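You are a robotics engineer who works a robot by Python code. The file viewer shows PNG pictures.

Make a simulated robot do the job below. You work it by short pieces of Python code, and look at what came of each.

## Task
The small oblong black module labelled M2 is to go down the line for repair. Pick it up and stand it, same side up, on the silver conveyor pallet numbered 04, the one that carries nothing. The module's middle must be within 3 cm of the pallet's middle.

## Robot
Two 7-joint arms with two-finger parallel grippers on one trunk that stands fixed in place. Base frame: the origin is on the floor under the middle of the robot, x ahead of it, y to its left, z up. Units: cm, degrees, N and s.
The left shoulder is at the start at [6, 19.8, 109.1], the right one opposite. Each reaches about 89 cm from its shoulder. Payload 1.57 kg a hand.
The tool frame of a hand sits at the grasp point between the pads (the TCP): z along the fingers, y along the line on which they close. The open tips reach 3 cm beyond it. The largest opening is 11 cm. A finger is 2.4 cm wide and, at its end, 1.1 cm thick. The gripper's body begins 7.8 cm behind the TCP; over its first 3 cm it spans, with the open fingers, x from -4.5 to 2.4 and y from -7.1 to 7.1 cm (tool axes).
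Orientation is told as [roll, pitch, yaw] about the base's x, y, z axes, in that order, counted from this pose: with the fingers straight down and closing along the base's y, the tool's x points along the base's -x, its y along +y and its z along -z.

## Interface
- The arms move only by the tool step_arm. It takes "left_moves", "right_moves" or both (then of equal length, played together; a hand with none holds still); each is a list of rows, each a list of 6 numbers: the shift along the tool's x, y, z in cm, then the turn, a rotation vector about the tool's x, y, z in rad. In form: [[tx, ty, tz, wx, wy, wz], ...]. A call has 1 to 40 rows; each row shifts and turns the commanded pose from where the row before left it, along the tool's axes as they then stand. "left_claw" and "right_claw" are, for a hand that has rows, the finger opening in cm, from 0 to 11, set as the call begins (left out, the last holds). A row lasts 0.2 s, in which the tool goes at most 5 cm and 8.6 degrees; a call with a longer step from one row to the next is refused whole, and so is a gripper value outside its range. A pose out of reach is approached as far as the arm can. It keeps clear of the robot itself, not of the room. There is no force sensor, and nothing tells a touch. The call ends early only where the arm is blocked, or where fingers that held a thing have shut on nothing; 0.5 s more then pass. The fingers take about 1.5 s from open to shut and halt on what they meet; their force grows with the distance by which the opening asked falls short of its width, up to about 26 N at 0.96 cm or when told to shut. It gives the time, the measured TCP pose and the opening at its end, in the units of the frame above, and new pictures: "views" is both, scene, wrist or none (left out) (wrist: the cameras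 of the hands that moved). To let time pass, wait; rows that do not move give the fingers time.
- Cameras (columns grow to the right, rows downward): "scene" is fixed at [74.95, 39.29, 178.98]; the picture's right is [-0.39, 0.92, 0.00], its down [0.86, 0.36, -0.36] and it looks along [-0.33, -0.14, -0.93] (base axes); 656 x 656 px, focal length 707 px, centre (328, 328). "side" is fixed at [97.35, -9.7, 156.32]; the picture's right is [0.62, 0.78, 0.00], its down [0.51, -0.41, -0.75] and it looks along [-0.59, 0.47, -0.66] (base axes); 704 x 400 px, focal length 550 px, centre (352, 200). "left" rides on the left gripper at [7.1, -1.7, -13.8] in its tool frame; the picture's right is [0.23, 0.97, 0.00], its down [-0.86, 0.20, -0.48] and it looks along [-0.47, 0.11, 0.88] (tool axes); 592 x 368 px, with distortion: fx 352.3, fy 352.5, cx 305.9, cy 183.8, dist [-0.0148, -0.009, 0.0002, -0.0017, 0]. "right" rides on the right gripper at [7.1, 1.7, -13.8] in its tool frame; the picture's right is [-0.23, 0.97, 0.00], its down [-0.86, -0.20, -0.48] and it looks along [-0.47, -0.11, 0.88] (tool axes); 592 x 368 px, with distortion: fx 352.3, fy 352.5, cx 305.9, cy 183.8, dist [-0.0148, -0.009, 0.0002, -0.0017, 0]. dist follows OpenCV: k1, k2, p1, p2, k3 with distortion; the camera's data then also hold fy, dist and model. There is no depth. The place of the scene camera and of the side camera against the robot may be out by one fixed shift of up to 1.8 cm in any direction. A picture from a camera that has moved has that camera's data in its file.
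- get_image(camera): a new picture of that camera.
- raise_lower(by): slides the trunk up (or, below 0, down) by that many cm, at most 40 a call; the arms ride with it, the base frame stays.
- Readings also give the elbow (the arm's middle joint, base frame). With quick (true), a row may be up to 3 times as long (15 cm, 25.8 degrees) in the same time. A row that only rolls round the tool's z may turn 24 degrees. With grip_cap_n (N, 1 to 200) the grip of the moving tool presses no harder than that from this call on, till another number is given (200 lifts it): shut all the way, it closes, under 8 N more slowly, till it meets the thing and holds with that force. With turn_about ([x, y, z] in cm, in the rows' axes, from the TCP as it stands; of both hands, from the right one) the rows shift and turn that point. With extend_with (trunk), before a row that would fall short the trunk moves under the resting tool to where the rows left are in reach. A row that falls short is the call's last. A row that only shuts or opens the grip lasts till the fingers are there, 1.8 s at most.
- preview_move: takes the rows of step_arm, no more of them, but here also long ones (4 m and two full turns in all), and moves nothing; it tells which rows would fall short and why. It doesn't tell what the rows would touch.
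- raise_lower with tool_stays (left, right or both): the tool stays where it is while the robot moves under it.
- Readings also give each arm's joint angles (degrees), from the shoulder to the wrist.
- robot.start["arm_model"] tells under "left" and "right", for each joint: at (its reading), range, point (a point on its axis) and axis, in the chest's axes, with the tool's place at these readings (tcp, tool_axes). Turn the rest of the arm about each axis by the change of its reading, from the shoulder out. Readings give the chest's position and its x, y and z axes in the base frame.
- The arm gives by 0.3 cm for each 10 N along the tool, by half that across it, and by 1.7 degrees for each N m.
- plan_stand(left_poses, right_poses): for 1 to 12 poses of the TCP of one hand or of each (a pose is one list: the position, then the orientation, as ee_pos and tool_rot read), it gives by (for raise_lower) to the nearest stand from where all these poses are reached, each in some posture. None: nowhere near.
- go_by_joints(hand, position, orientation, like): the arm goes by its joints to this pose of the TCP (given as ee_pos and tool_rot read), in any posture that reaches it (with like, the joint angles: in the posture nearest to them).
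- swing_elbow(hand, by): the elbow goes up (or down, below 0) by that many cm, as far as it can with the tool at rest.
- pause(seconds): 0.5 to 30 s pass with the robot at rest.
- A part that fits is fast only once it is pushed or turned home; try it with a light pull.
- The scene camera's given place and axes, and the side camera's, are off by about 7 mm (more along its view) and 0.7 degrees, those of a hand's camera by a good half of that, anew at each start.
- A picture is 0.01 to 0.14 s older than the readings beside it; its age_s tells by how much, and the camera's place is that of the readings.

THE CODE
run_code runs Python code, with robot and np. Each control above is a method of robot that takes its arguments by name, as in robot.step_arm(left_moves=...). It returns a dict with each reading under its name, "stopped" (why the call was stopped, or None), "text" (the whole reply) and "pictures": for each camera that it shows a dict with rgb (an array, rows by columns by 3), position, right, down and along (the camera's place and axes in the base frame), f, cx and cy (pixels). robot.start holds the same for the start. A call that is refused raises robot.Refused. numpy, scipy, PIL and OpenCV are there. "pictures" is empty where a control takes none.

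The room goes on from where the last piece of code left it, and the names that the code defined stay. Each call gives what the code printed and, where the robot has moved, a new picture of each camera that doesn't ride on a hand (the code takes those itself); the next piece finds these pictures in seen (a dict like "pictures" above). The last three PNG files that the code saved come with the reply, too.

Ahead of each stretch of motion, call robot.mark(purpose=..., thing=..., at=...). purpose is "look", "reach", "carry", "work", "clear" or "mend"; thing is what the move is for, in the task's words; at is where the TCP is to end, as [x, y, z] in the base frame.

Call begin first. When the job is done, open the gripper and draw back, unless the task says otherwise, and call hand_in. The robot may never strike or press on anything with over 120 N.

Request:
begin()

```text
The code runs in /workdir/runs/start0.
t: 0.0
left_ee_pos: [32.06, 33.28, 113.62]
left_tool_rot: [-0.1, 0.0, 0.1]
left_finger_gap: 11.0
left_joint angles: [60.9, -29.2, 36.6, 114.1, -1.0, 80.8, -26.5]
left_elbow: [1.84, 18.3, 139.72]
right_ee_pos: [39.0, 3.25, 110.58]
right_tool_rot: [-0.1, 0.1, 0.0]
right_finger_gap: 11.0
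right_joint angles: [-48.7, 18.7, -7.0, 97.7, -12.9, 77.7, 46.1]
right_elbow: [15.04, -20.33, 138.58]
trunk travel left (down, up): [-53.9, 5.1]
chest position: [0.04, 0.16, 109.0]
chest axes: [[1.0, -0.0002, -0.0008], [0.0002, 1.0, -0.0006], [0.0008, 0.0006, 1.0]]
at 0 s; pictures: scene, side
```

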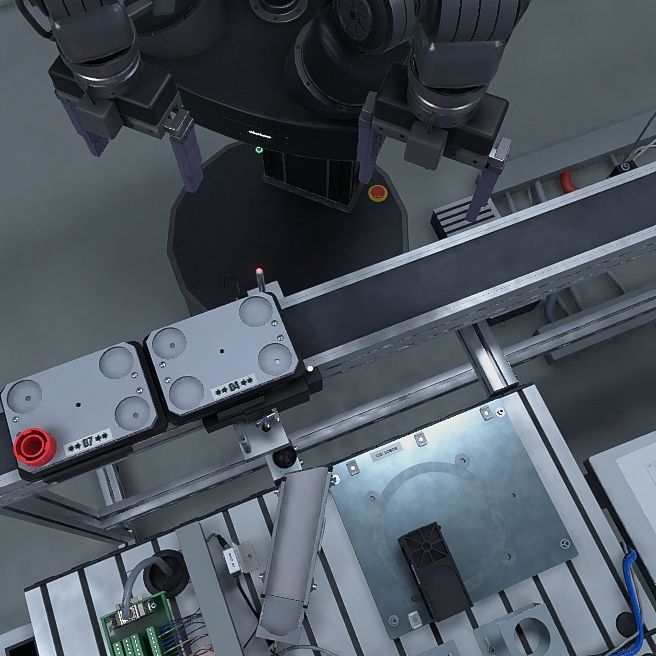

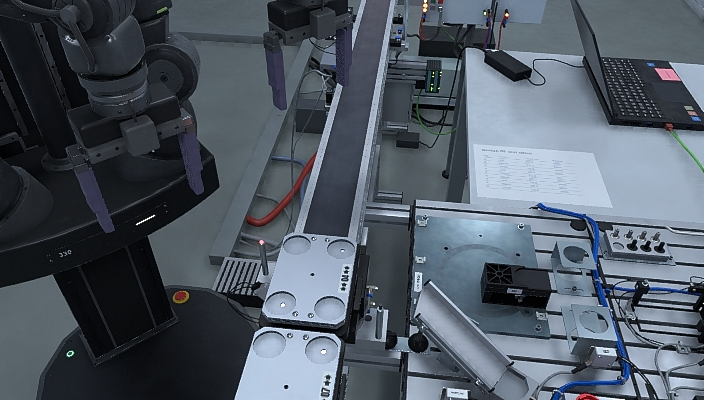

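```python
from PIL import Image
import cv2
P=robot.start['pictures']
print(P.keys())
for k,v in P.items():
    print(k,{a:b for a,b in v.items() if a!='rgb'})
def crop(p,box,s,name):
    im=Image.fromarray(np.asarray(p['rgb']).astype(np.uint8)).crop(box)
    im=im.resize((im.width*s,im.height*s),Image.BICUBIC); im.save(name)
crop(P['scene'],(370,490,510,640),7,'a.png')
crop(P['side'],(460,240,580,330),8,'b.png')
print(robot.start['arm_model'])
L=robot.get_image(camera='left'); R=robot.get_image(camera='right')
print(L['text'])
Image.fromarray(np.vstack([L['pictures']['left']['rgb'],R['pictures']['right']['rgb']])).save('c.png')
```

```text
dict_keys(['scene', 'right', 'left', 'side'])
scene {'position': array([ 74.95,  39.29, 178.98]), 'right': array([-0.3882,  0.9216,  0.    ]), 'down': array([ 0.861 ,  0.3626, -0.3567]), 'along': array([-0.3287, -0.1385, -0.9342]), 'f': 707.0, 'cx': 328.0, 'cy': 328.0, 'age_s': 0.085}
right {'position': array([ 32.01,   4.94, 124.56]), 'right': array([ 2.270e-01,  9.738e-01, -7.000e-04]), 'down': array([ 0.8559, -0.1991,  0.4772]), 'along': array([ 0.4646, -0.109 , -0.8788]), 'f': 352.3, 'cx': 305.9, 'cy': 183.8, 'fy': 352.5, 'dist': array([-0.0148, -0.009 ,  0.0002, -0.0017,  0.    ]), 'model': 'radial', 'age_s': 0.028}
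left {'position': array([ 24.8 ,  31.72, 127.46]), 'right': array([-2.276e-01,  9.738e-01, -4.000e-04]), 'down': array([0.8549, 0.2   , 0.4789]), 'along': array([ 0.4663,  0.1087, -0.8779]), 'f': 352.3, 'cx': 305.9, 'cy': 183.8, 'fy': 352.5, 'dist': array([-0.0148, -0.009 ,  0.0002, -0.0017,  0.    ]), 'model': 'radial', 'age_s': 0.026}
side {'position': array([ 97.35,  -9.7 , 156.32]), 'right': array([0.6209, 0.7839, 0.    ]), 'down': array([ 0.5148, -0.4078, -0.7541]), 'along': array([-0.5911,  0.4682, -0.6568]), 'f': 549.5, 'cx': 352.0, 'cy': 200.0, 'age_s': 0.091}
{'left': {'at': [60.86, -29.25, 36.6, 114.13, -0.97, 80.78, -26.48], 'range': [[-129.0, 129.0], [-84.0, 118.0], [-147.0, 147.0], [2.0, 147.0], [-164.0, 164.0], [-81.0, 81.0], [-172.0, 172.0]], 'point': [[5.92, 14.29, -15.02], [5.91, 19.78, 0.04], [3.7, 18.84, 8.96], [1.67, 18.21, 30.72], [11.63, 23.23, 32.58], [31.76, 33.25, 28.98], [31.77, 33.26, 21.98]], 'axis': [[-0.0008, 0.3424, 0.9396], [-0.8733, 0.4575, -0.1674], [0.2387, 0.1022, -0.9657], [-0.4479, 0.894, -0.0161], [-0.884, -0.44, 0.1582], [-0.4455, 0.8953, 0.0007], [-0.0014, -0.0015, 1.0]], 'slides': [False, False, False, False, False, False, False], 'tcp': [31.8, 33.29, 4.68], 'tool_axes': [[-1.0, 0.0004, -0.0014], [0.0004, 1.0, 0.0015], [0.0014, 0.0015, -1.0]]}, 'right': {'at': [-48.66, 18.67, -7.0, 97.68, -12.88, 77.69, 46.07], 'range': [[-129.0, 129.0], [-84.0, 118.0], [-147.0, 147.0], [2.0, 147.0], [-164.0, 164.0], [-81.0, 81.0], [-172.0, 172.0]], 'point': [[5.92, -14.4, -15.04], [5.91, -19.9, 0.02], [7.85, -20.82, 9.0], [14.97, -20.46, 29.67], [23.33, -12.93, 30.83], [38.78, 3.09, 26.0], [38.79, 3.1, 19.0]], 'axis': [[0.0008, 0.3434, -0.9392], [-0.7511, 0.6203, 0.2262], [0.2106, -0.0996, 0.9725], [-0.6691, 0.7105, 0.2177], [0.6781, 0.7036, -0.2122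], [-0.7201, 0.6939, -0.0002], [0.0008, 0.0006, -1.0]], 'slides': [False, False, False, False, False, False, False], 'tcp': [38.8, 3.11, 1.7], 'tool_axes': [[-1.0, 0.0002, -0.0008], [0.0002, 1.0, 0.0006], [0.0008, 0.0006, -1.0]]}}
taken
at 0 s; pictures: a.png, b.png, c.png
```

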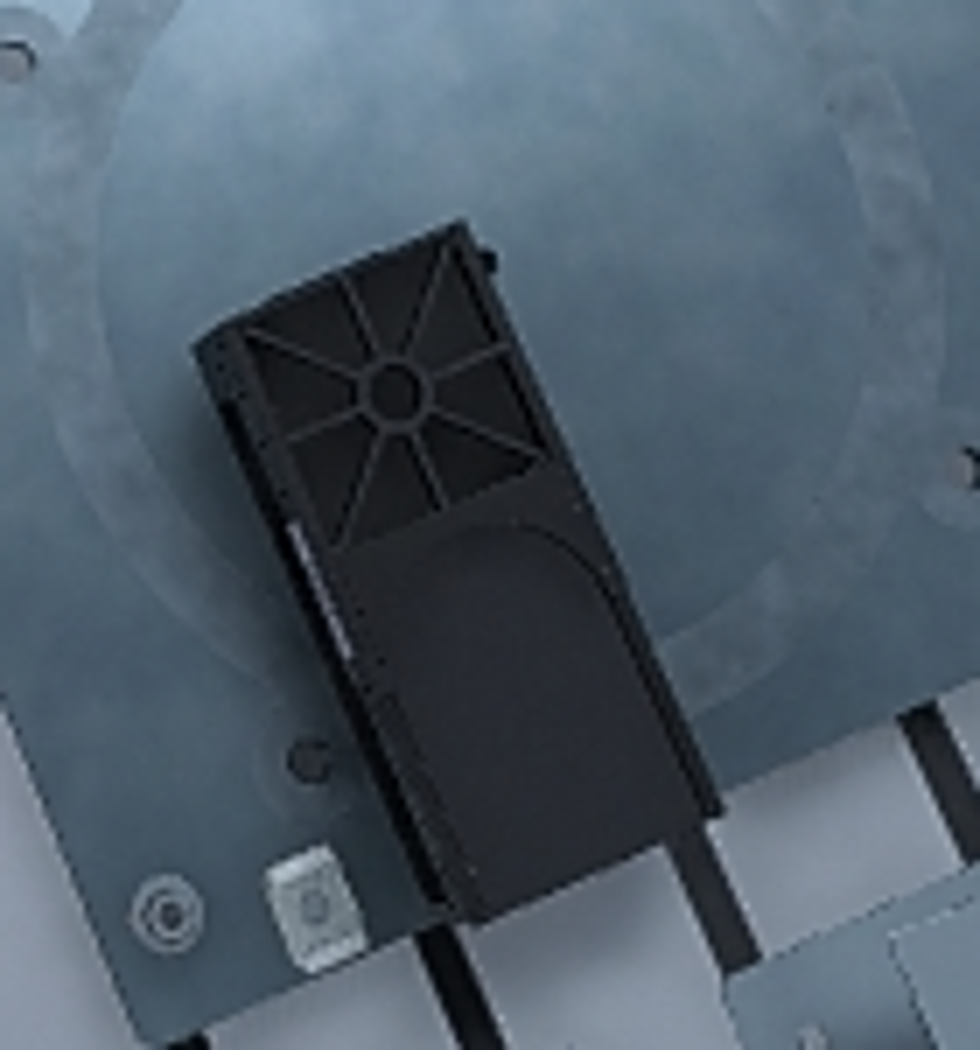

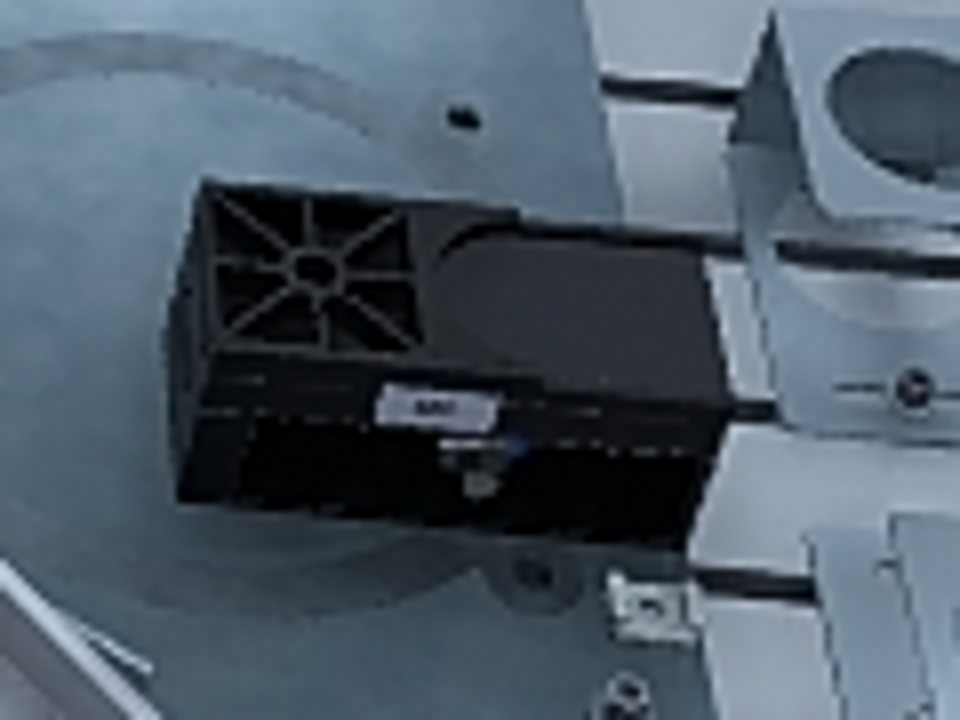

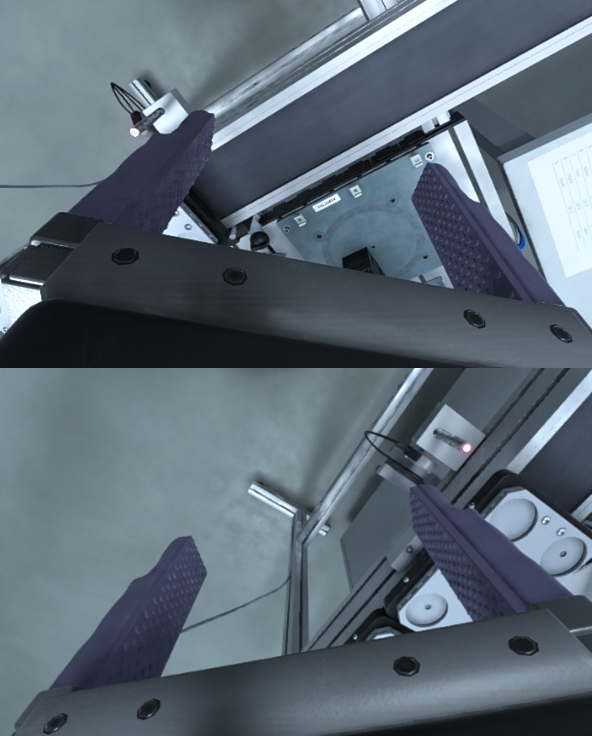

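```python
def ray(p,u,v):
    if 'dist' in p:
        K=np.array([[p['f'],0,p['cx']],[0,p['fy'],p['cy']],[0,0,1]])
        x,y=cv2.undistortPoints(np.array([[[u,v]]],float),K,np.array(p['dist']))[0,0]
    else:
        x,y=(u-p['cx'])/p['f'],(v-p['cy'])/p['f']
    d=np.array(p['right'])*x+np.array(p['down'])*y+np.array(p['along'])
    return np.array(p['position'],float),d/np.linalg.norm(d)
def tri(*rs):
    A=np.zeros((3,3));b=np.zeros(3)
    for o,d in rs:
        M=np.eye(3)-np.outer(d,d);A+=M;b+=M@o
    X=np.linalg.solve(A,b)
    return X.round(2),[round(float(np.linalg.norm(np.cross(X-o,d))),2) for o,d in rs]
def onz(p,u,v,z):
    o,d=ray(p,u,v);return (o+d*(z-o[2])/d[2]).round(2)
def proj(p,X):
    q=np.array(X,float)-p['position']
    c=np.array([q@p['right'],q@p['down'],q@p['along']])
    if 'dist' in p:
        K=np.array([[p['f'],0,p['cx']],[0,p['fy'],p['cy']],[0,0,1]])
        return cv2.projectPoints(c.reshape(1,3),np.zeros(3),np.zeros(3),K,np.array(p['dist']))[0].ravel()
    return np.array([p['cx']+p['f']*c[0]/c[2],p['cy']+p['f']*c[1]/c[2]])
def crop(p,box,s,name,g=1.0):
    a=np.asarray(p['rgb']).astype(float)/255
    im=Image.fromarray((a**g*255).astype(np.uint8)).crop(box)
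    im=im.resize((im.width*s,im.height*s),Image.BICUBIC); im.save(name)
S,D=P['scene'],P['side']
print('star',tri(ray(S,426.1,546.6),ray(D,499.4,273.5)))
crop(S,(130,255,340,465),5,'a.png')
crop(D,(240,215,400,355),6,'b.png')
crop(L['pictures']['left'],(250,120,470,300),5,'c.png',0.7)
```

```text
star (array([64.47, 48.26, 86.  ]), [0.14, 0.14])
at 0 s; pictures: a.png, b.png, c.png
```

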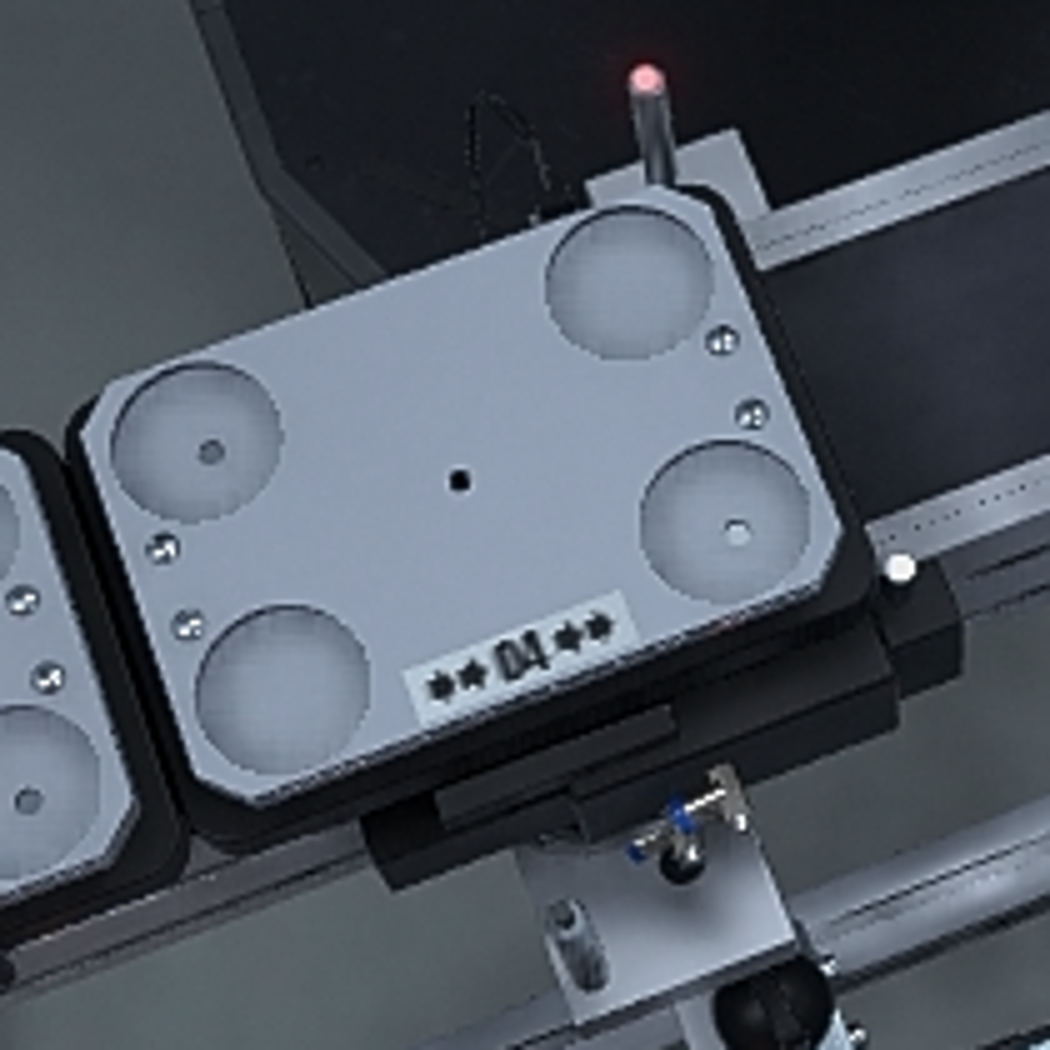

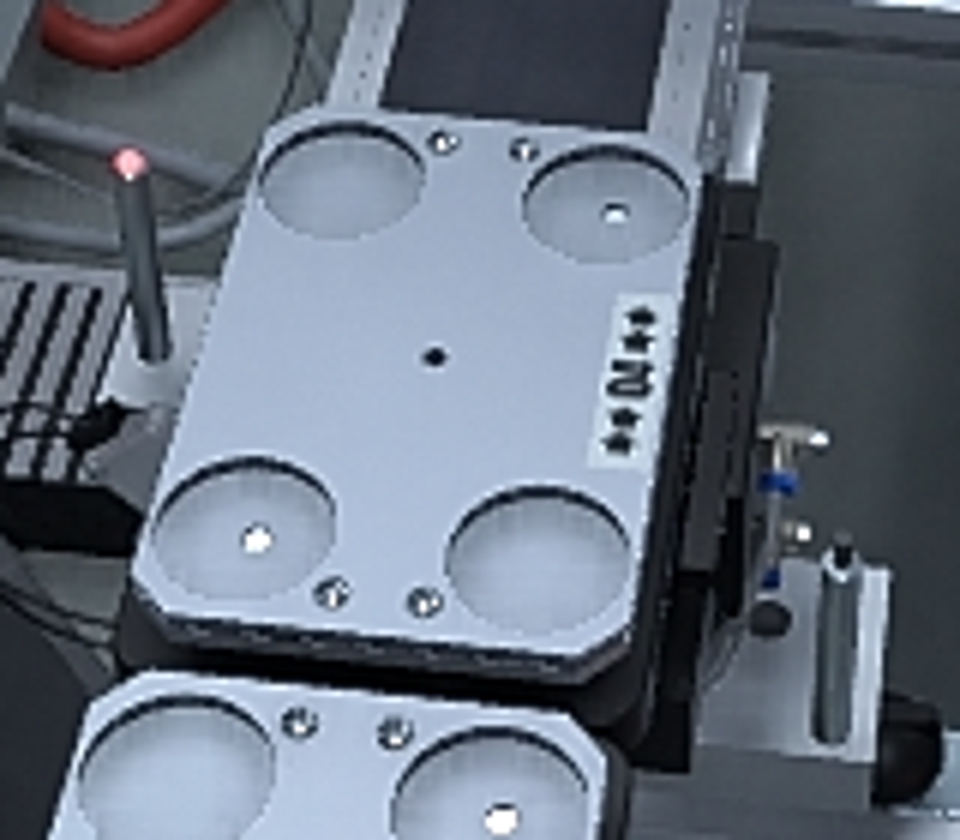

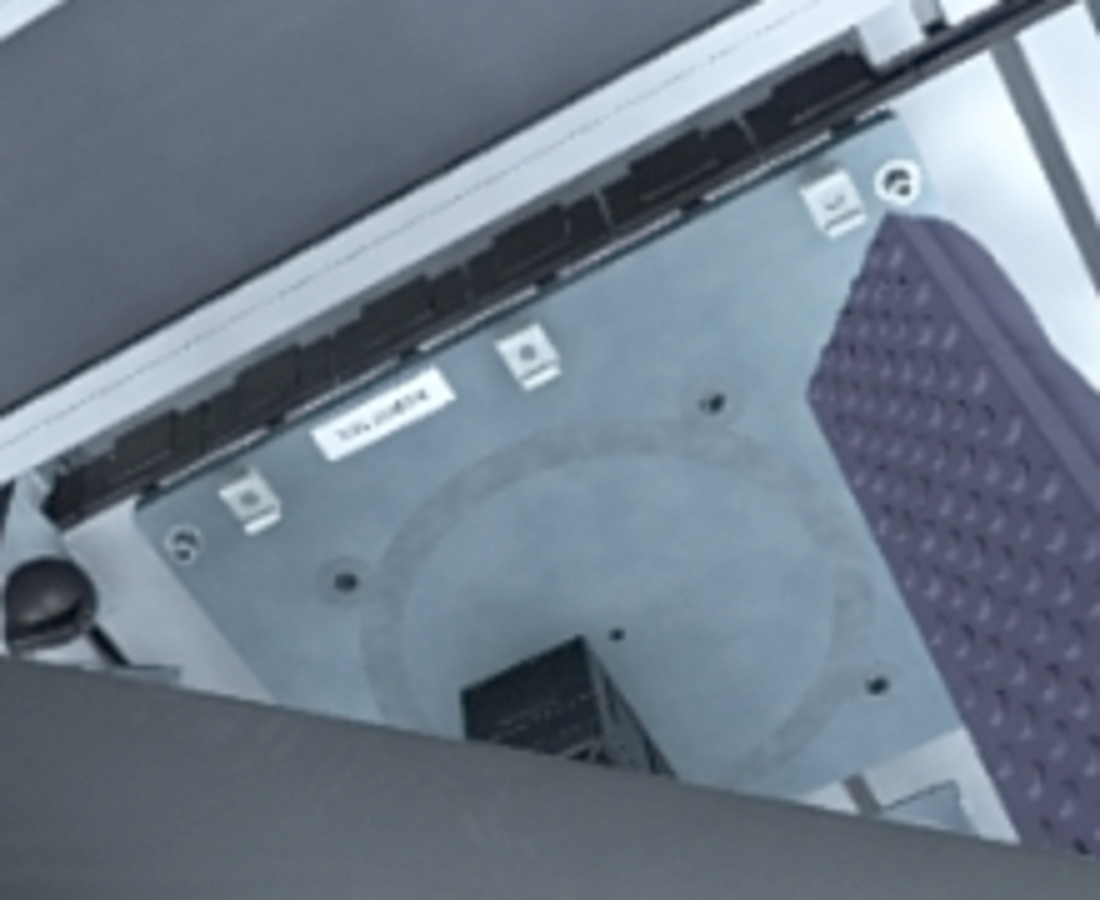

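```python
Lp=L['pictures']['left'];Rp=R['pictures']['right']
def sp(x,y): return (130+x/5,255+y/5)
def dp(x,y): return (240+x/6,215+y/6)
feats={'centre':((460,480),(434,356)),'led':((646,77),(128,162)),'h1':((737,532),(616,213)),'h2':((211,452),(257,539)),
's1':((722,340),(442,142)),'s2':((752,414),(523,150)),'s3':((163,548),(332,593)),'s4':((188,626),(424,602))}
for k,(a,b) in feats.items():
    X,e=tri(ray(S,*sp(*a)),ray(D,*dp(*b)));print(k,X,e,'R',proj(Rp,X).round(1),'L',proj(Lp,X).round(1))
def sm(x,y): return (370+x/7,490+y/7)
def dm(x,y): return (460+x/8,240+y/8)
for k,(a,b) in {'top_x-y+':((463,222),(205,180)),'top_x-y-':((222,330),(212,350)),'top x+y+':((722,815),(705,232)),'top x+y-':((465,925),(728,402)),'hole':((310,762),(535,574)),'clip':((315,905),(652,606)),'bolt':((168,913),(627,692)),'hole2':((978,468),(463,118))}.items():
    X,e=tri(ray(S,*sm(*a)),ray(D,*dm(*b)));print(k,X,e,'L',proj(Lp,X).round(1))
crop(S,(310,370,600,656),4,'a.png',0.8)
crop(D,(400,195,630,375),5,'b.png',0.8)
crop(Rp,(370,20,592,280),4,'c.png')
```

```text
centre [54.63 17.05 99.27] [0.14, 0.14] R [494.4 238.2] L [106.4 269.6]
led [42.28 15.97 96.5 ] [0.26, 0.26] R [468.1  99.5] L [104.2 152.2]
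h1 [53.04 23.51 98.47] [0.14, 0.14] R [564.7 204.8] L [171.5 264.2]
h2 [56.25 11.15 98.92] [0.16, 0.16] R [428.4 260.9] L [ 52.5 268.7]
s1 [48.9  21.29 99.05] [0.17, 0.17] R [547.3 171.9] L [149.  233.1]
s2 [50.33 22.72 98.99] [0.15, 0.15] R [562.8 183.1] L [163.2 246.4]
s3 [58.93 11.4  99.55] [0.12, 0.12] R [434.7 285.8] L [ 54.1 291.1]
s4 [60.38 12.81 99.55] [0.08, 0.08] R [449.9 293.9] L [ 68.6 302.6]
top_x-y+ [61.17 48.46 85.82] [0.05, 0.05] L [356.9 276. ]
top_x-y- [64.53 45.03 85.77] [0.17, 0.17] L [330.3 287.5]
top x+y+ [68.77 56.05 85.48] [0.17, 0.17] L [385.9 314.6]
top x+y- [72.11 52.42 85.68] [0.28, 0.28] L [359.9 325.4]
hole [70.56 49.58 80.75] [0.17, 0.17] L [344.1 295. ]
clip [72.81 50.45 81.26] [0.19, 0.19] L [345.5 306.5]
bolt [73.97 47.98 81.62] [0.21, 0.21] L [331.1 310.2]
hole2 [60.73 59.58 80.03] [0.12, 0.12] L [414.3 261.5]
at 0 s; pictures: a.png, b.png, c.png
```

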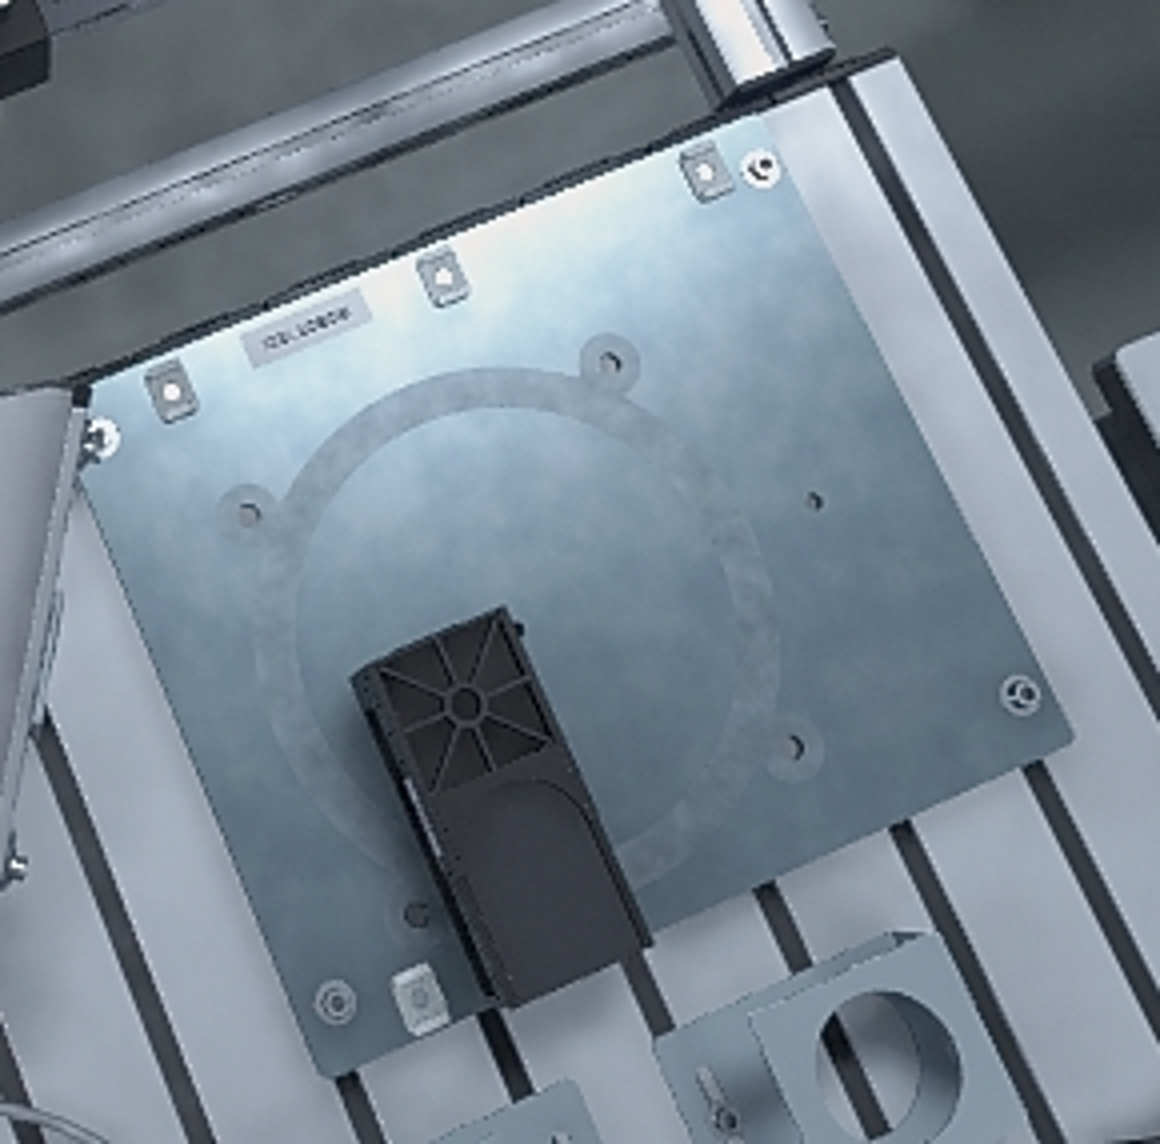

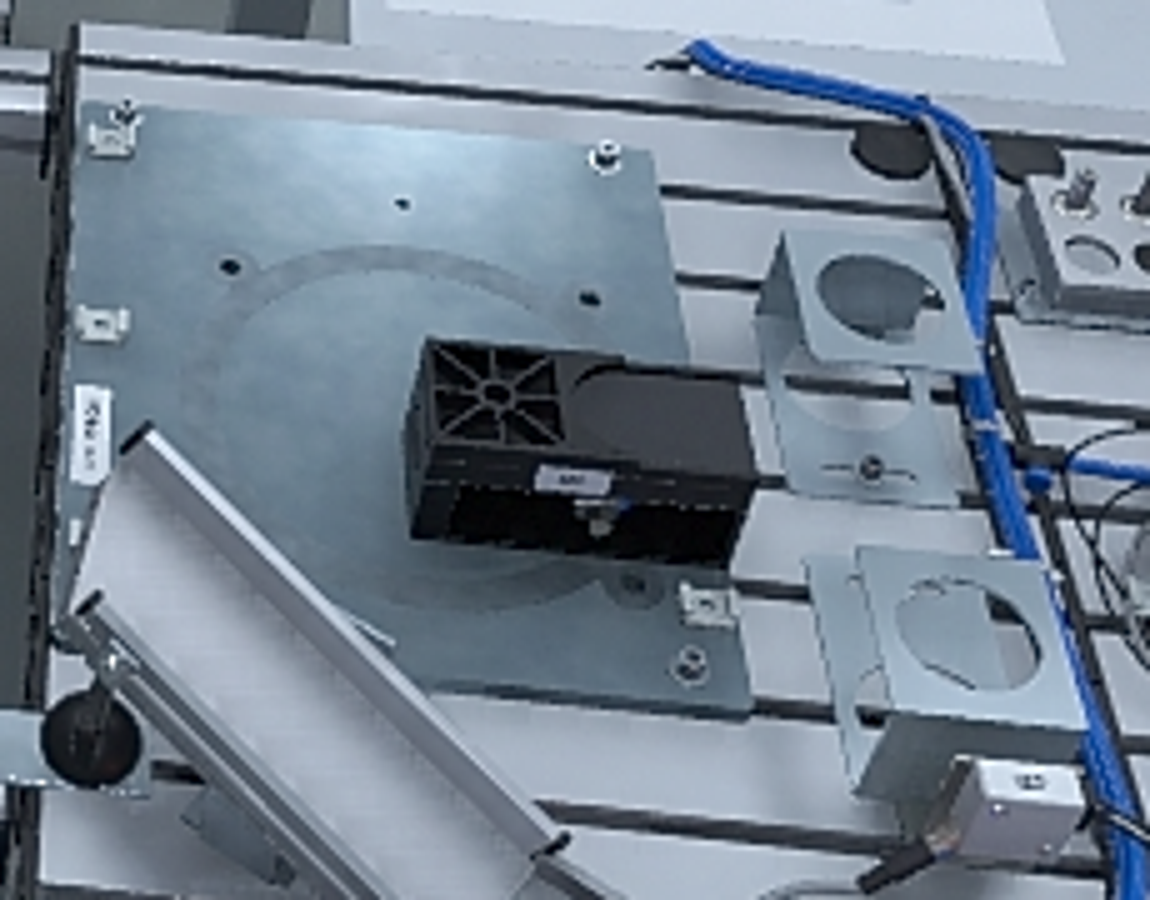

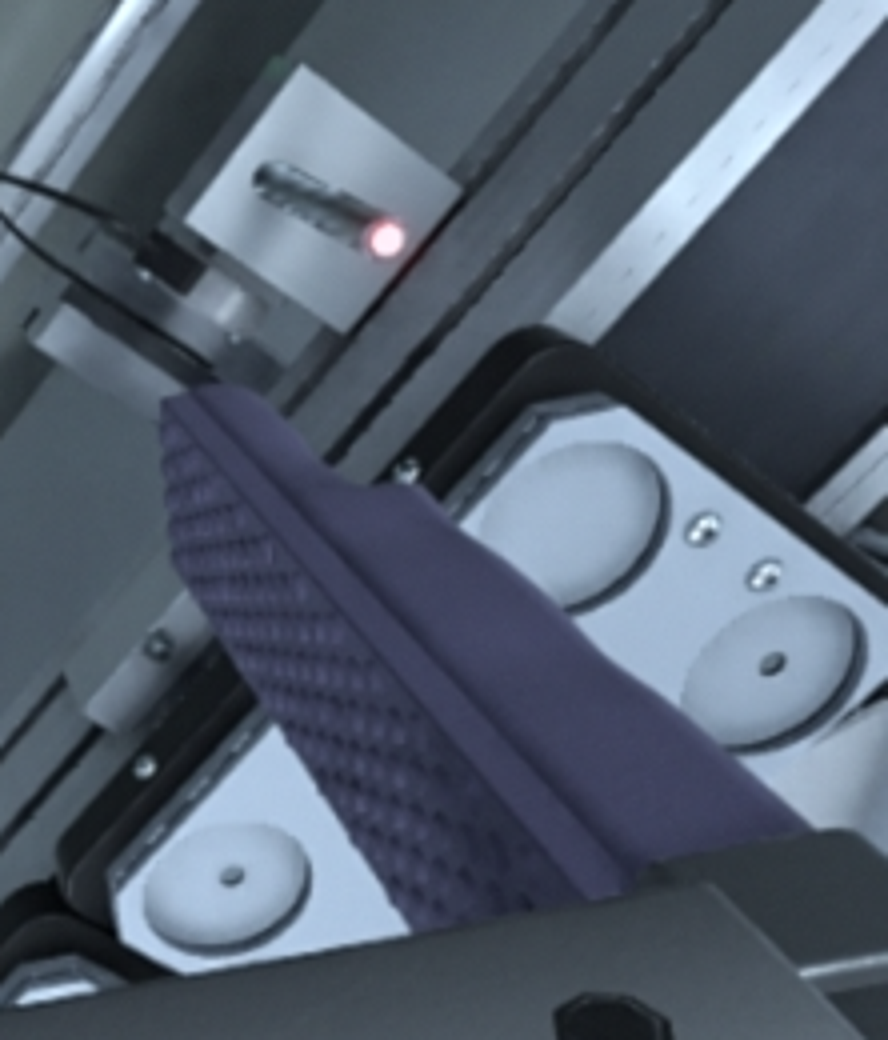

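```python
from scipy.optimize import least_squares
from scipy.spatial.transform import Rotation as Rot
obs=[]
def add(view,off,s,d):
    for k,(x,y) in d.items(): obs.append((view,k,off[0]+x/s-0.5*0,off[1]+y/s-0.5*0))
views={'S':(S,'scene'),'D':(D,'side'),'L0':(Lp,'left'),'R0':(Rp,'right')}
add('S',(130,255),5,{k:v[0] for k,v in feats.items()})
add('D',(240,215),6,{k:v[1] for k,v in feats.items()})
add('R0',(370,20),4,{'led':(386,238),'s1':(703,528),'s2':(764,576),'h1':(772,663),'h2':(232,876)})
add('L0',(250,120),5,{'bA':(183,544),'c1':(250,498),'c2':(527,353),'c3':(835,202),'bB':(897,181),'hA':(345,581),'hB':(712,403),'hC':(877,685),'hM':(617,635)})
add('L0',(0,0),1,{'led':(134.5,131.8)})
add('S',(310,370),4,{'bA':(100,438),'c1':(172,391),'c2':(443,277),'c3':(706,173),'bB':(761,168),'hA':(248,514),'hB':(609,364),'hC':(793,747),'hs':(814,501),'bC':(1020,694),'hD':(417,915),'c4':(420,998),'bD':(335,1002),'hM':(518,629)})
add('D',(400,195),5,{'c3':(111,138),'bB':(125,113),'c2':(102,323),'hB':(231,266),'hs':(402,204),'hC':(589,298),'bC':(606,154),'hD':(634,584),'c4':(707,604),'bD':(689,661)})
add('S',(370,490),7,{'star':(393,396),'m1':(463,222)})
add('D',(460,240),8,{'star':(315,268),'m1':(205,180)})
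cams=['scene','side','left','right']
def corr(view,cp):
    p,c=views[view]; i=cams.index(c); t=cp[6*i:6*i+3]; w=cp[6*i+3:6*i+6]
    A=np.array([p['right'],p['down'],p['along']]).T
    A2=A@Rot.from_rotvec(np.radians(w)).as_matrix()
    q=dict(p); q['position']=np.array(p['position'])+A@t+(cp[24:27] if i<2 else 0)
    q['right'],q['down'],q['along']=A2.T
    return q
planes=[['s1','s2','s3','s4'],['h1','h2'],['hA','hB','hC','hD','hs','hM'],['c1','c2','c3','c4'],['bA','bB','bC','bD']]
known={}
def BA():
    names=sorted({o[1] for o in obs})
    X0=[(known[n][0] if n in known else tri(*[ray(views[o[0]][0],o[2],o[3]) for o in obs if o[1]==n])[0]) for n in names]
    sig=np.array([.45,.45,.7,.45,.45,.45]*2+[.25,.25,.35,.25,.25,.25]*2+[.8]*3)
    def res(x):
        cp=x[:27];X=dict(zip(names,x[27:].reshape(-1,3)))
        V={v:corr(v,cp) for v in views}
        r=[cp/sig]
        for v,k,u,w in obs: r.append((proj(V[v],X[k])-[u,w])/0.5)
        for pl in planes:
            z=np.array([X[k][2] for k in pl]); r.append((z-z.mean())/0.05)
        for k,(Y,s) in known.items(): r.append((X[k]-Y)/s)
        return np.concatenate(r)
    s=least_squares(res,np.concatenate([np.zeros(27),np.ravel(X0)]),loss='soft_l1',f_scale=2)
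    C=np.linalg.inv(s.jac.T@s.jac); sd=np.sqrt(np.diag(C))[27:].reshape(-1,3)
    X=dict(zip(names,s.x[27:].reshape(-1,3)))
    print('cost',s.cost,'cp',s.x[:27].round(2))
    for n,d in zip(names,sd): print(n,X[n].round(2),d.round(2))
    return s.x[:27],X
cp,X=BA()
crop(S,(40,60,230,210),6,'a.png',0.7)
crop(S,(340,80,530,240),6,'b.png',0.7)
crop(D,(60,20,380,250),4,'c.png',0.7)
for h,c in (('left',[32.06,33.28,113.62]),('right',[39,3.25,110.58])):
    for sy in(-1,1):
        T=np.array(c)+[0,sy*6.05,-3]
        print(h,sy,proj(corr('S',cp),T).round(1),proj(corr('D',cp),T).round(1),'raw',proj(S,T).round(1),proj(D,T).round(1))
```

```text
cost 13.05762674705684 cp [ 0.56  0.05  0.39 -0.01  0.67 -0.03 -0.08  0.29 -1.04  0.28  0.1  -0.28
 -0.34  0.16 -0.12  0.04 -0.21 -0.21  0.18 -0.29 -0.09  0.23  0.09  0.11
  0.33  0.31 -0.48]
bA [60.02 36.07 78.97] [0.38 0.34 0.59]
bB [41.92 54.34 78.96] [0.29 0.48 0.59]
bC [55.93 68.   78.98] [0.38 0.61 0.59]
bD [73.79 50.06 78.99] [0.49 0.45 0.59]
c1 [57.57 37.8  79.12] [0.36 0.35 0.58]
c2 [50.13 45.14 79.12] [0.32 0.4  0.58]
c3 [42.9  52.62 79.13] [0.29 0.46 0.58]
c4 [72.65 52.52 79.12] [0.48 0.47 0.58]
centre [53.77 18.29 96.88] [0.33 0.25 0.41]
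h1 [52.21 24.92 96.29] [0.31 0.27 0.4 ]
h2 [55.36 12.21 96.31] [0.34 0.25 0.4 ]
hA [60.42 41.79 78.67] [0.38 0.38 0.59]
hB [50.71 51.63 78.67] [0.33 0.45 0.59]
hC [60.49 61.46 78.66] [0.4  0.54 0.59]
hD [70.32 51.62 78.65] [0.46 0.46 0.59]
hM [60.45 51.66 78.67] [0.39 0.46 0.59]
hs [52.44 59.69 78.65] [0.35 0.53 0.59]
led [41.04 17.18 93.99] [0.26 0.24 0.42]
m1 [60.73 50.44 83.89] [0.39 0.44 0.55]
s1 [47.95 22.65 96.86] [0.29 0.26 0.39]
s2 [49.45 24.1  96.86] [0.3  0.26 0.39]
s3 [58.09 12.47 96.87] [0.35 0.25 0.39]
s4 [59.59 13.93 96.88] [0.36 0.25 0.39]
star [64.11 50.25 84.04] [0.41 0.44 0.55]
left -1 [362.9 170.9] [275.7 107.9] raw [377.1 177.8] [277.9 109.1]
left 1 [465.5 207.9] [336.9  84.7] raw [479.3 214.4] [339.4  85.1]
right -1 [103.  146.5] [107.6 226.5] raw [119.8 154.1] [109.1 230.8]
right 1 [195.3 181. ] [194.5 189.5] raw [211.  188.1] [196.5 192.5]
at 0 s; pictures: a.png, b.png, c.png
```

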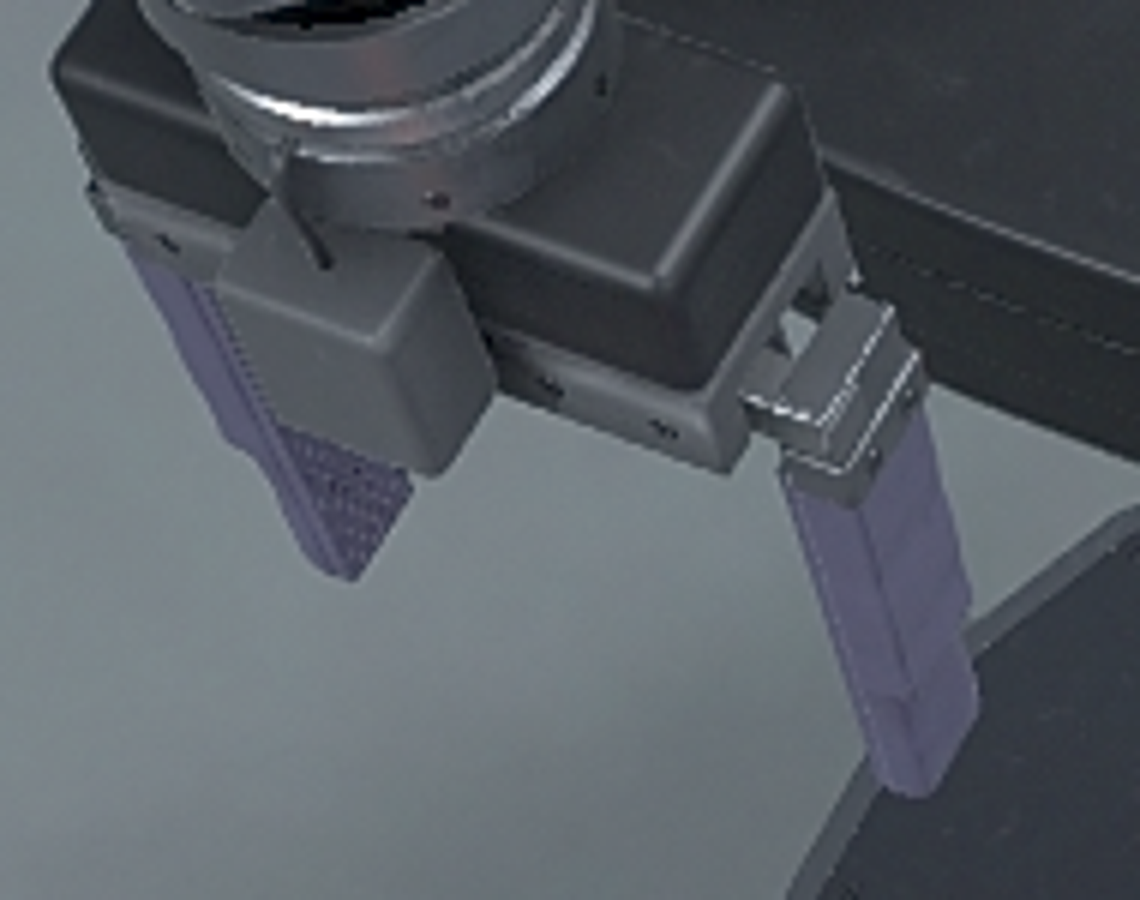

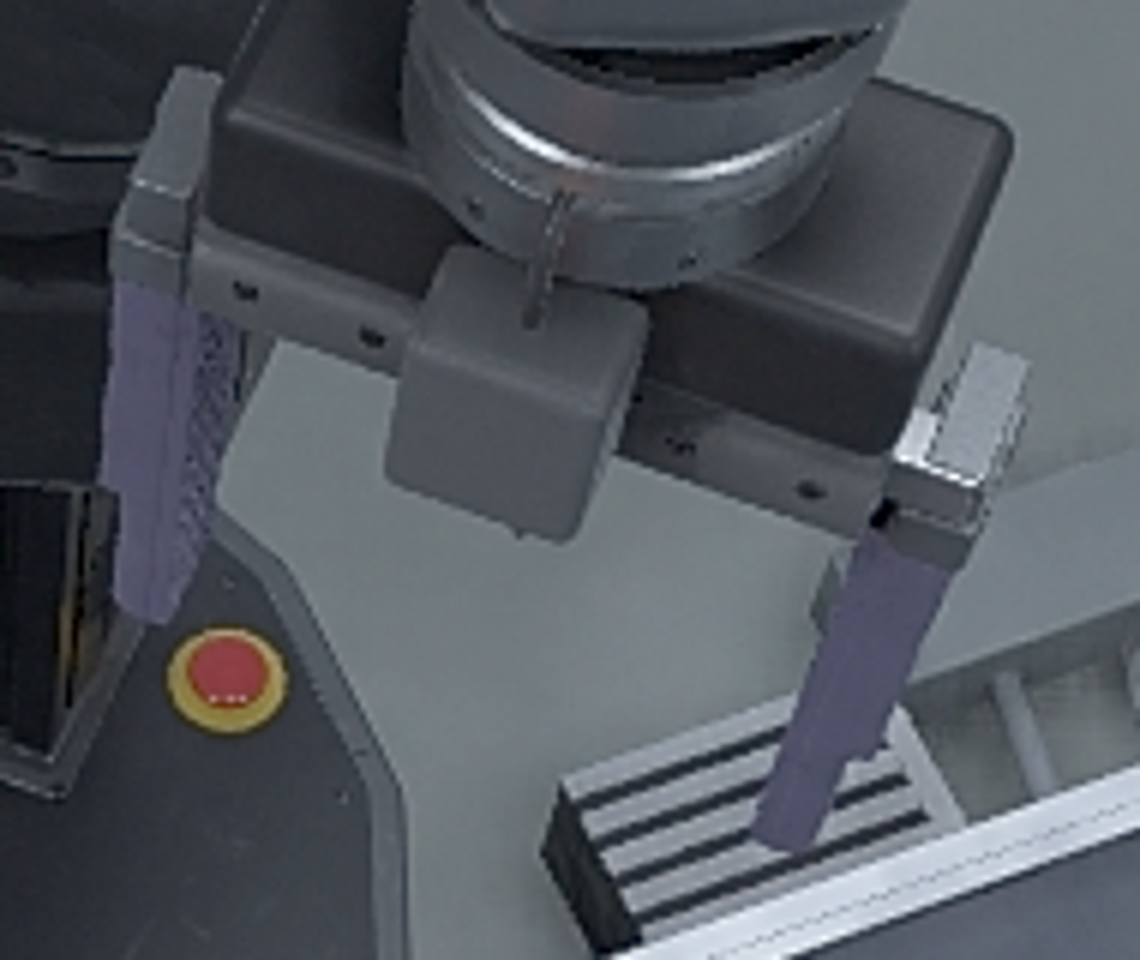

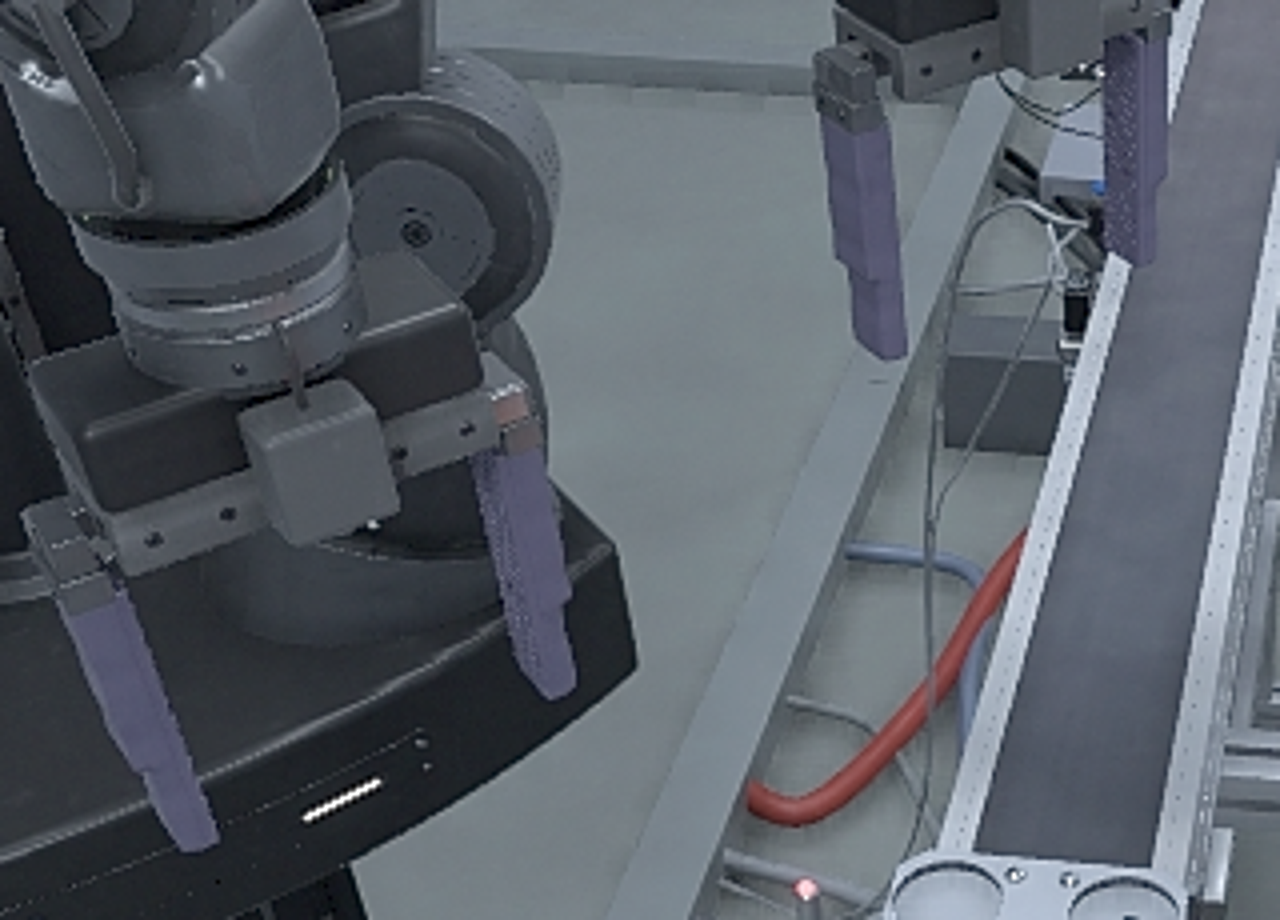

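```python
add('S',(40,60),6,{'fRm':(335,575),'fRp':(905,793)})
add('S',(340,80),6,{'fLm':(143,620),'fLp':(782,845)})
add('D',(60,20),4,{'gRm':(200,847),'gRp':(558,693),'gLm':(884,354),'gLp':(1134,259)})
for h,c in (('L',[32.06,33.28,113.62]),('R',[39,3.25,110.58])):
    for sy,n in((-1,'m'),(1,'p')):
        known['f'+h+n]=(np.array(c)+[0.9,sy*6.05,-2.95],0.2)
        known['g'+h+n]=(np.array(c)+[0.5,sy*6.05-0.3,-2.95],0.2)
cp,X=BA()
Sc,Dc,Lc=corr('S',cp),corr('D',cp),corr('L0',cp)
for k in known: print(k,(X[k]-known[k][0]).round(2))
```

```text
cost 20.717596046821136 cp [ 0.24 -0.05  1.1  -0.06  0.64 -0.03 -0.11  0.05 -0.35  0.29  0.13 -0.32
 -0.81 -0.17 -0.16  0.19 -0.37 -0.2  -0.03 -0.59 -0.02  0.33 -0.02  0.05
 -0.72 -0.1  -0.99]
bA [59.15 35.28 79.6 ] [0.18 0.18 0.34]
bB [41.37 53.23 79.59] [0.2  0.26 0.34]
bC [55.13 66.64 79.62] [0.22 0.34 0.35]
bD [72.66 49.03 79.63] [0.23 0.25 0.34]
c1 [56.74 36.98 79.74] [0.18 0.19 0.33]
c2 [49.43 44.2  79.75] [0.18 0.21 0.33]
c3 [42.34 51.54 79.76] [0.19 0.25 0.33]
c4 [71.54 51.45 79.75] [0.22 0.26 0.33]
centre [52.99 17.82 97.14] [0.15 0.11 0.22]
fLm [ 33.06  27.27 110.6 ] [0.14 0.11 0.18]
fLp [ 32.97  39.45 110.66] [0.14 0.14 0.18]
fRm [ 39.95  -2.99 107.71] [0.13 0.16 0.18]
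fRp [ 39.97   9.18 107.65] [0.13 0.13 0.18]
gLm [ 32.53  27.   110.77] [0.17 0.13 0.14]
gLp [ 32.56  39.13 110.78] [0.17 0.16 0.15]
gRm [ 39.54  -3.01 107.59] [0.17 0.14 0.16]
gRp [ 39.57   9.15 107.6 ] [0.17 0.12 0.15]
h1 [51.46 24.33 96.57] [0.14 0.11 0.2 ]
h2 [54.56 11.85 96.6 ] [0.14 0.11 0.2 ]
hA [59.54 40.9  79.29] [0.19 0.2  0.35]
hB [50.   50.57 79.3 ] [0.19 0.25 0.35]
hC [59.61 60.21 79.28] [0.21 0.3  0.35]
hD [69.26 50.56 79.28] [0.22 0.25 0.35]
hM [59.57 50.59 79.3 ] [0.2  0.25 0.35]
hs [51.7  58.48 79.28] [0.2  0.29 0.35]
led [40.52 16.73 94.35] [0.14 0.1  0.21]
m1 [59.84 49.39 84.43] [0.19 0.23 0.34]
s1 [47.29 22.1  97.14] [0.13 0.1  0.19]
s2 [48.76 23.52 97.14] [0.13 0.11 0.19]
s3 [57.24 12.1  97.15] [0.15 0.12 0.2 ]
s4 [58.71 13.53 97.16] [0.15 0.12 0.2 ]
star [63.16 49.21 84.58] [0.2  0.23 0.33]
fLm [ 0.1   0.04 -0.07]
gLm [-0.03  0.07  0.1 ]
fLp [ 0.01  0.12 -0.01]
gLp [0.   0.1  0.11]
fRm [ 0.05 -0.19  0.08]
gRm [ 0.04  0.09 -0.04]
fRp [ 0.07 -0.12  0.02]
gRp [ 0.07  0.15 -0.03]
at 0 s; pictures: none, as the robot has not moved
```

```python
u=np.array([1,1,0])/2**.5; w=np.array([-1,1,0])/2**.5
cs={}
for k,(a,b) in {'x-y+':((463,222),(205,180)),'x-y-':((222,330),(212,350)),'x+y+':((722,815),(705,232)),'x+y-':((465,925),(728,402))}.items():
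    Y,e=tri(ray(Sc,*sm(*a)),ray(Dc,*dm(*b)));cs[k]=Y;print(k,Y,e,round(Y@u,2),round(Y@w,2))
print('mid',np.mean(list(cs.values()),0))
for n,px in (('bot near',(178,500)),('bot far',(688,550))):
    Y=onz(Dc,*dm(*px),79.4);print(n,Y,round(Y@u,2),round(Y@w,2))
for n,px in (('L bot -',(462,690)),('L bot +',(581,636))):
    Y=onz(Lc,250+px[0]/5,120+px[1]/5,79.4);print(n,Y,round(Y@u,2),round(Y@w,2))
print('pallet')
for px in ((108,384),(80,432),(195,778),(250,802),(820,582),(842,528),(712,205),(665,185)):
    Y=onz(Sc,*sp(*px),97.14)-X['centre'];print(round(Y@u,2),round(Y@w,2))
print('chute top',tri(ray(Sc,310+82/4,370+392/4),ray(Dc,400+150/5,195+428/5)))
print('bracket',tri(ray(Sc,310+930/4,370+936/4),ray(Dc,400+785/5,195+232/5)),tri(ray(Sc,310+750/4,370+1016/4),ray(Dc,400+817/5,195+360/5)))
for p in (0,-10,-15,-20,-25,-30):
    r=robot.plan_stand(left_poses=[[65.3,51.3,83.6,0,p,45],[53,17.8,101.4,0,p,-45],[53,17.8,108,0,p,-45]])
    print(p,r['text'])
crop(D,(470,250,560,315),12,'a.png',0.5)
crop(S,(385,510,485,630),9,'b.png',0.5)
```

```text
x-y+ [59.85 49.4  84.42] [0.04, 0.04] 77.25 -7.39
x-y- [63.2  45.99 84.24] [0.06, 0.06] 77.21 -12.17
x+y+ [67.53 56.94 84.28] [0.01, 0.01] 88.01 -7.49
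x+y- [70.86 53.34 84.35] [0.07, 0.07] 87.82 -12.39
mid [65.36   51.4175 84.3225]
bot near [63.27 45.92 79.4 ] 77.21 -12.27
bot far [70.99 53.59 79.4 ] 88.09 -12.3
L bot - [63.12 46.04 79.4 ] 77.19 -12.08
L bot + [59.87 49.37 79.4 ] 77.24 -7.42
pallet
-5.49 -7.02
-4.57 -8.01
4.57 -8.07
5.58 -7.06
5.6 7.01
4.55 7.98
-4.41 8.08
-5.35 7.2
chute top (array([59.86, 34.8 , 90.12]), [0.22, 0.22])
bracket (array([63.86, 65.01, 83.17]), [0.0, 0.0]) (array([68.29, 60.63, 83.01]), [0.11, 0.11])
0 by: None
-10 by: None
-15 by: 0.0
-20 by: 0.0
-25 by: 0.0
-30 by: 0.0
at 0 s; pictures: scene, side, a.png, b.png
```

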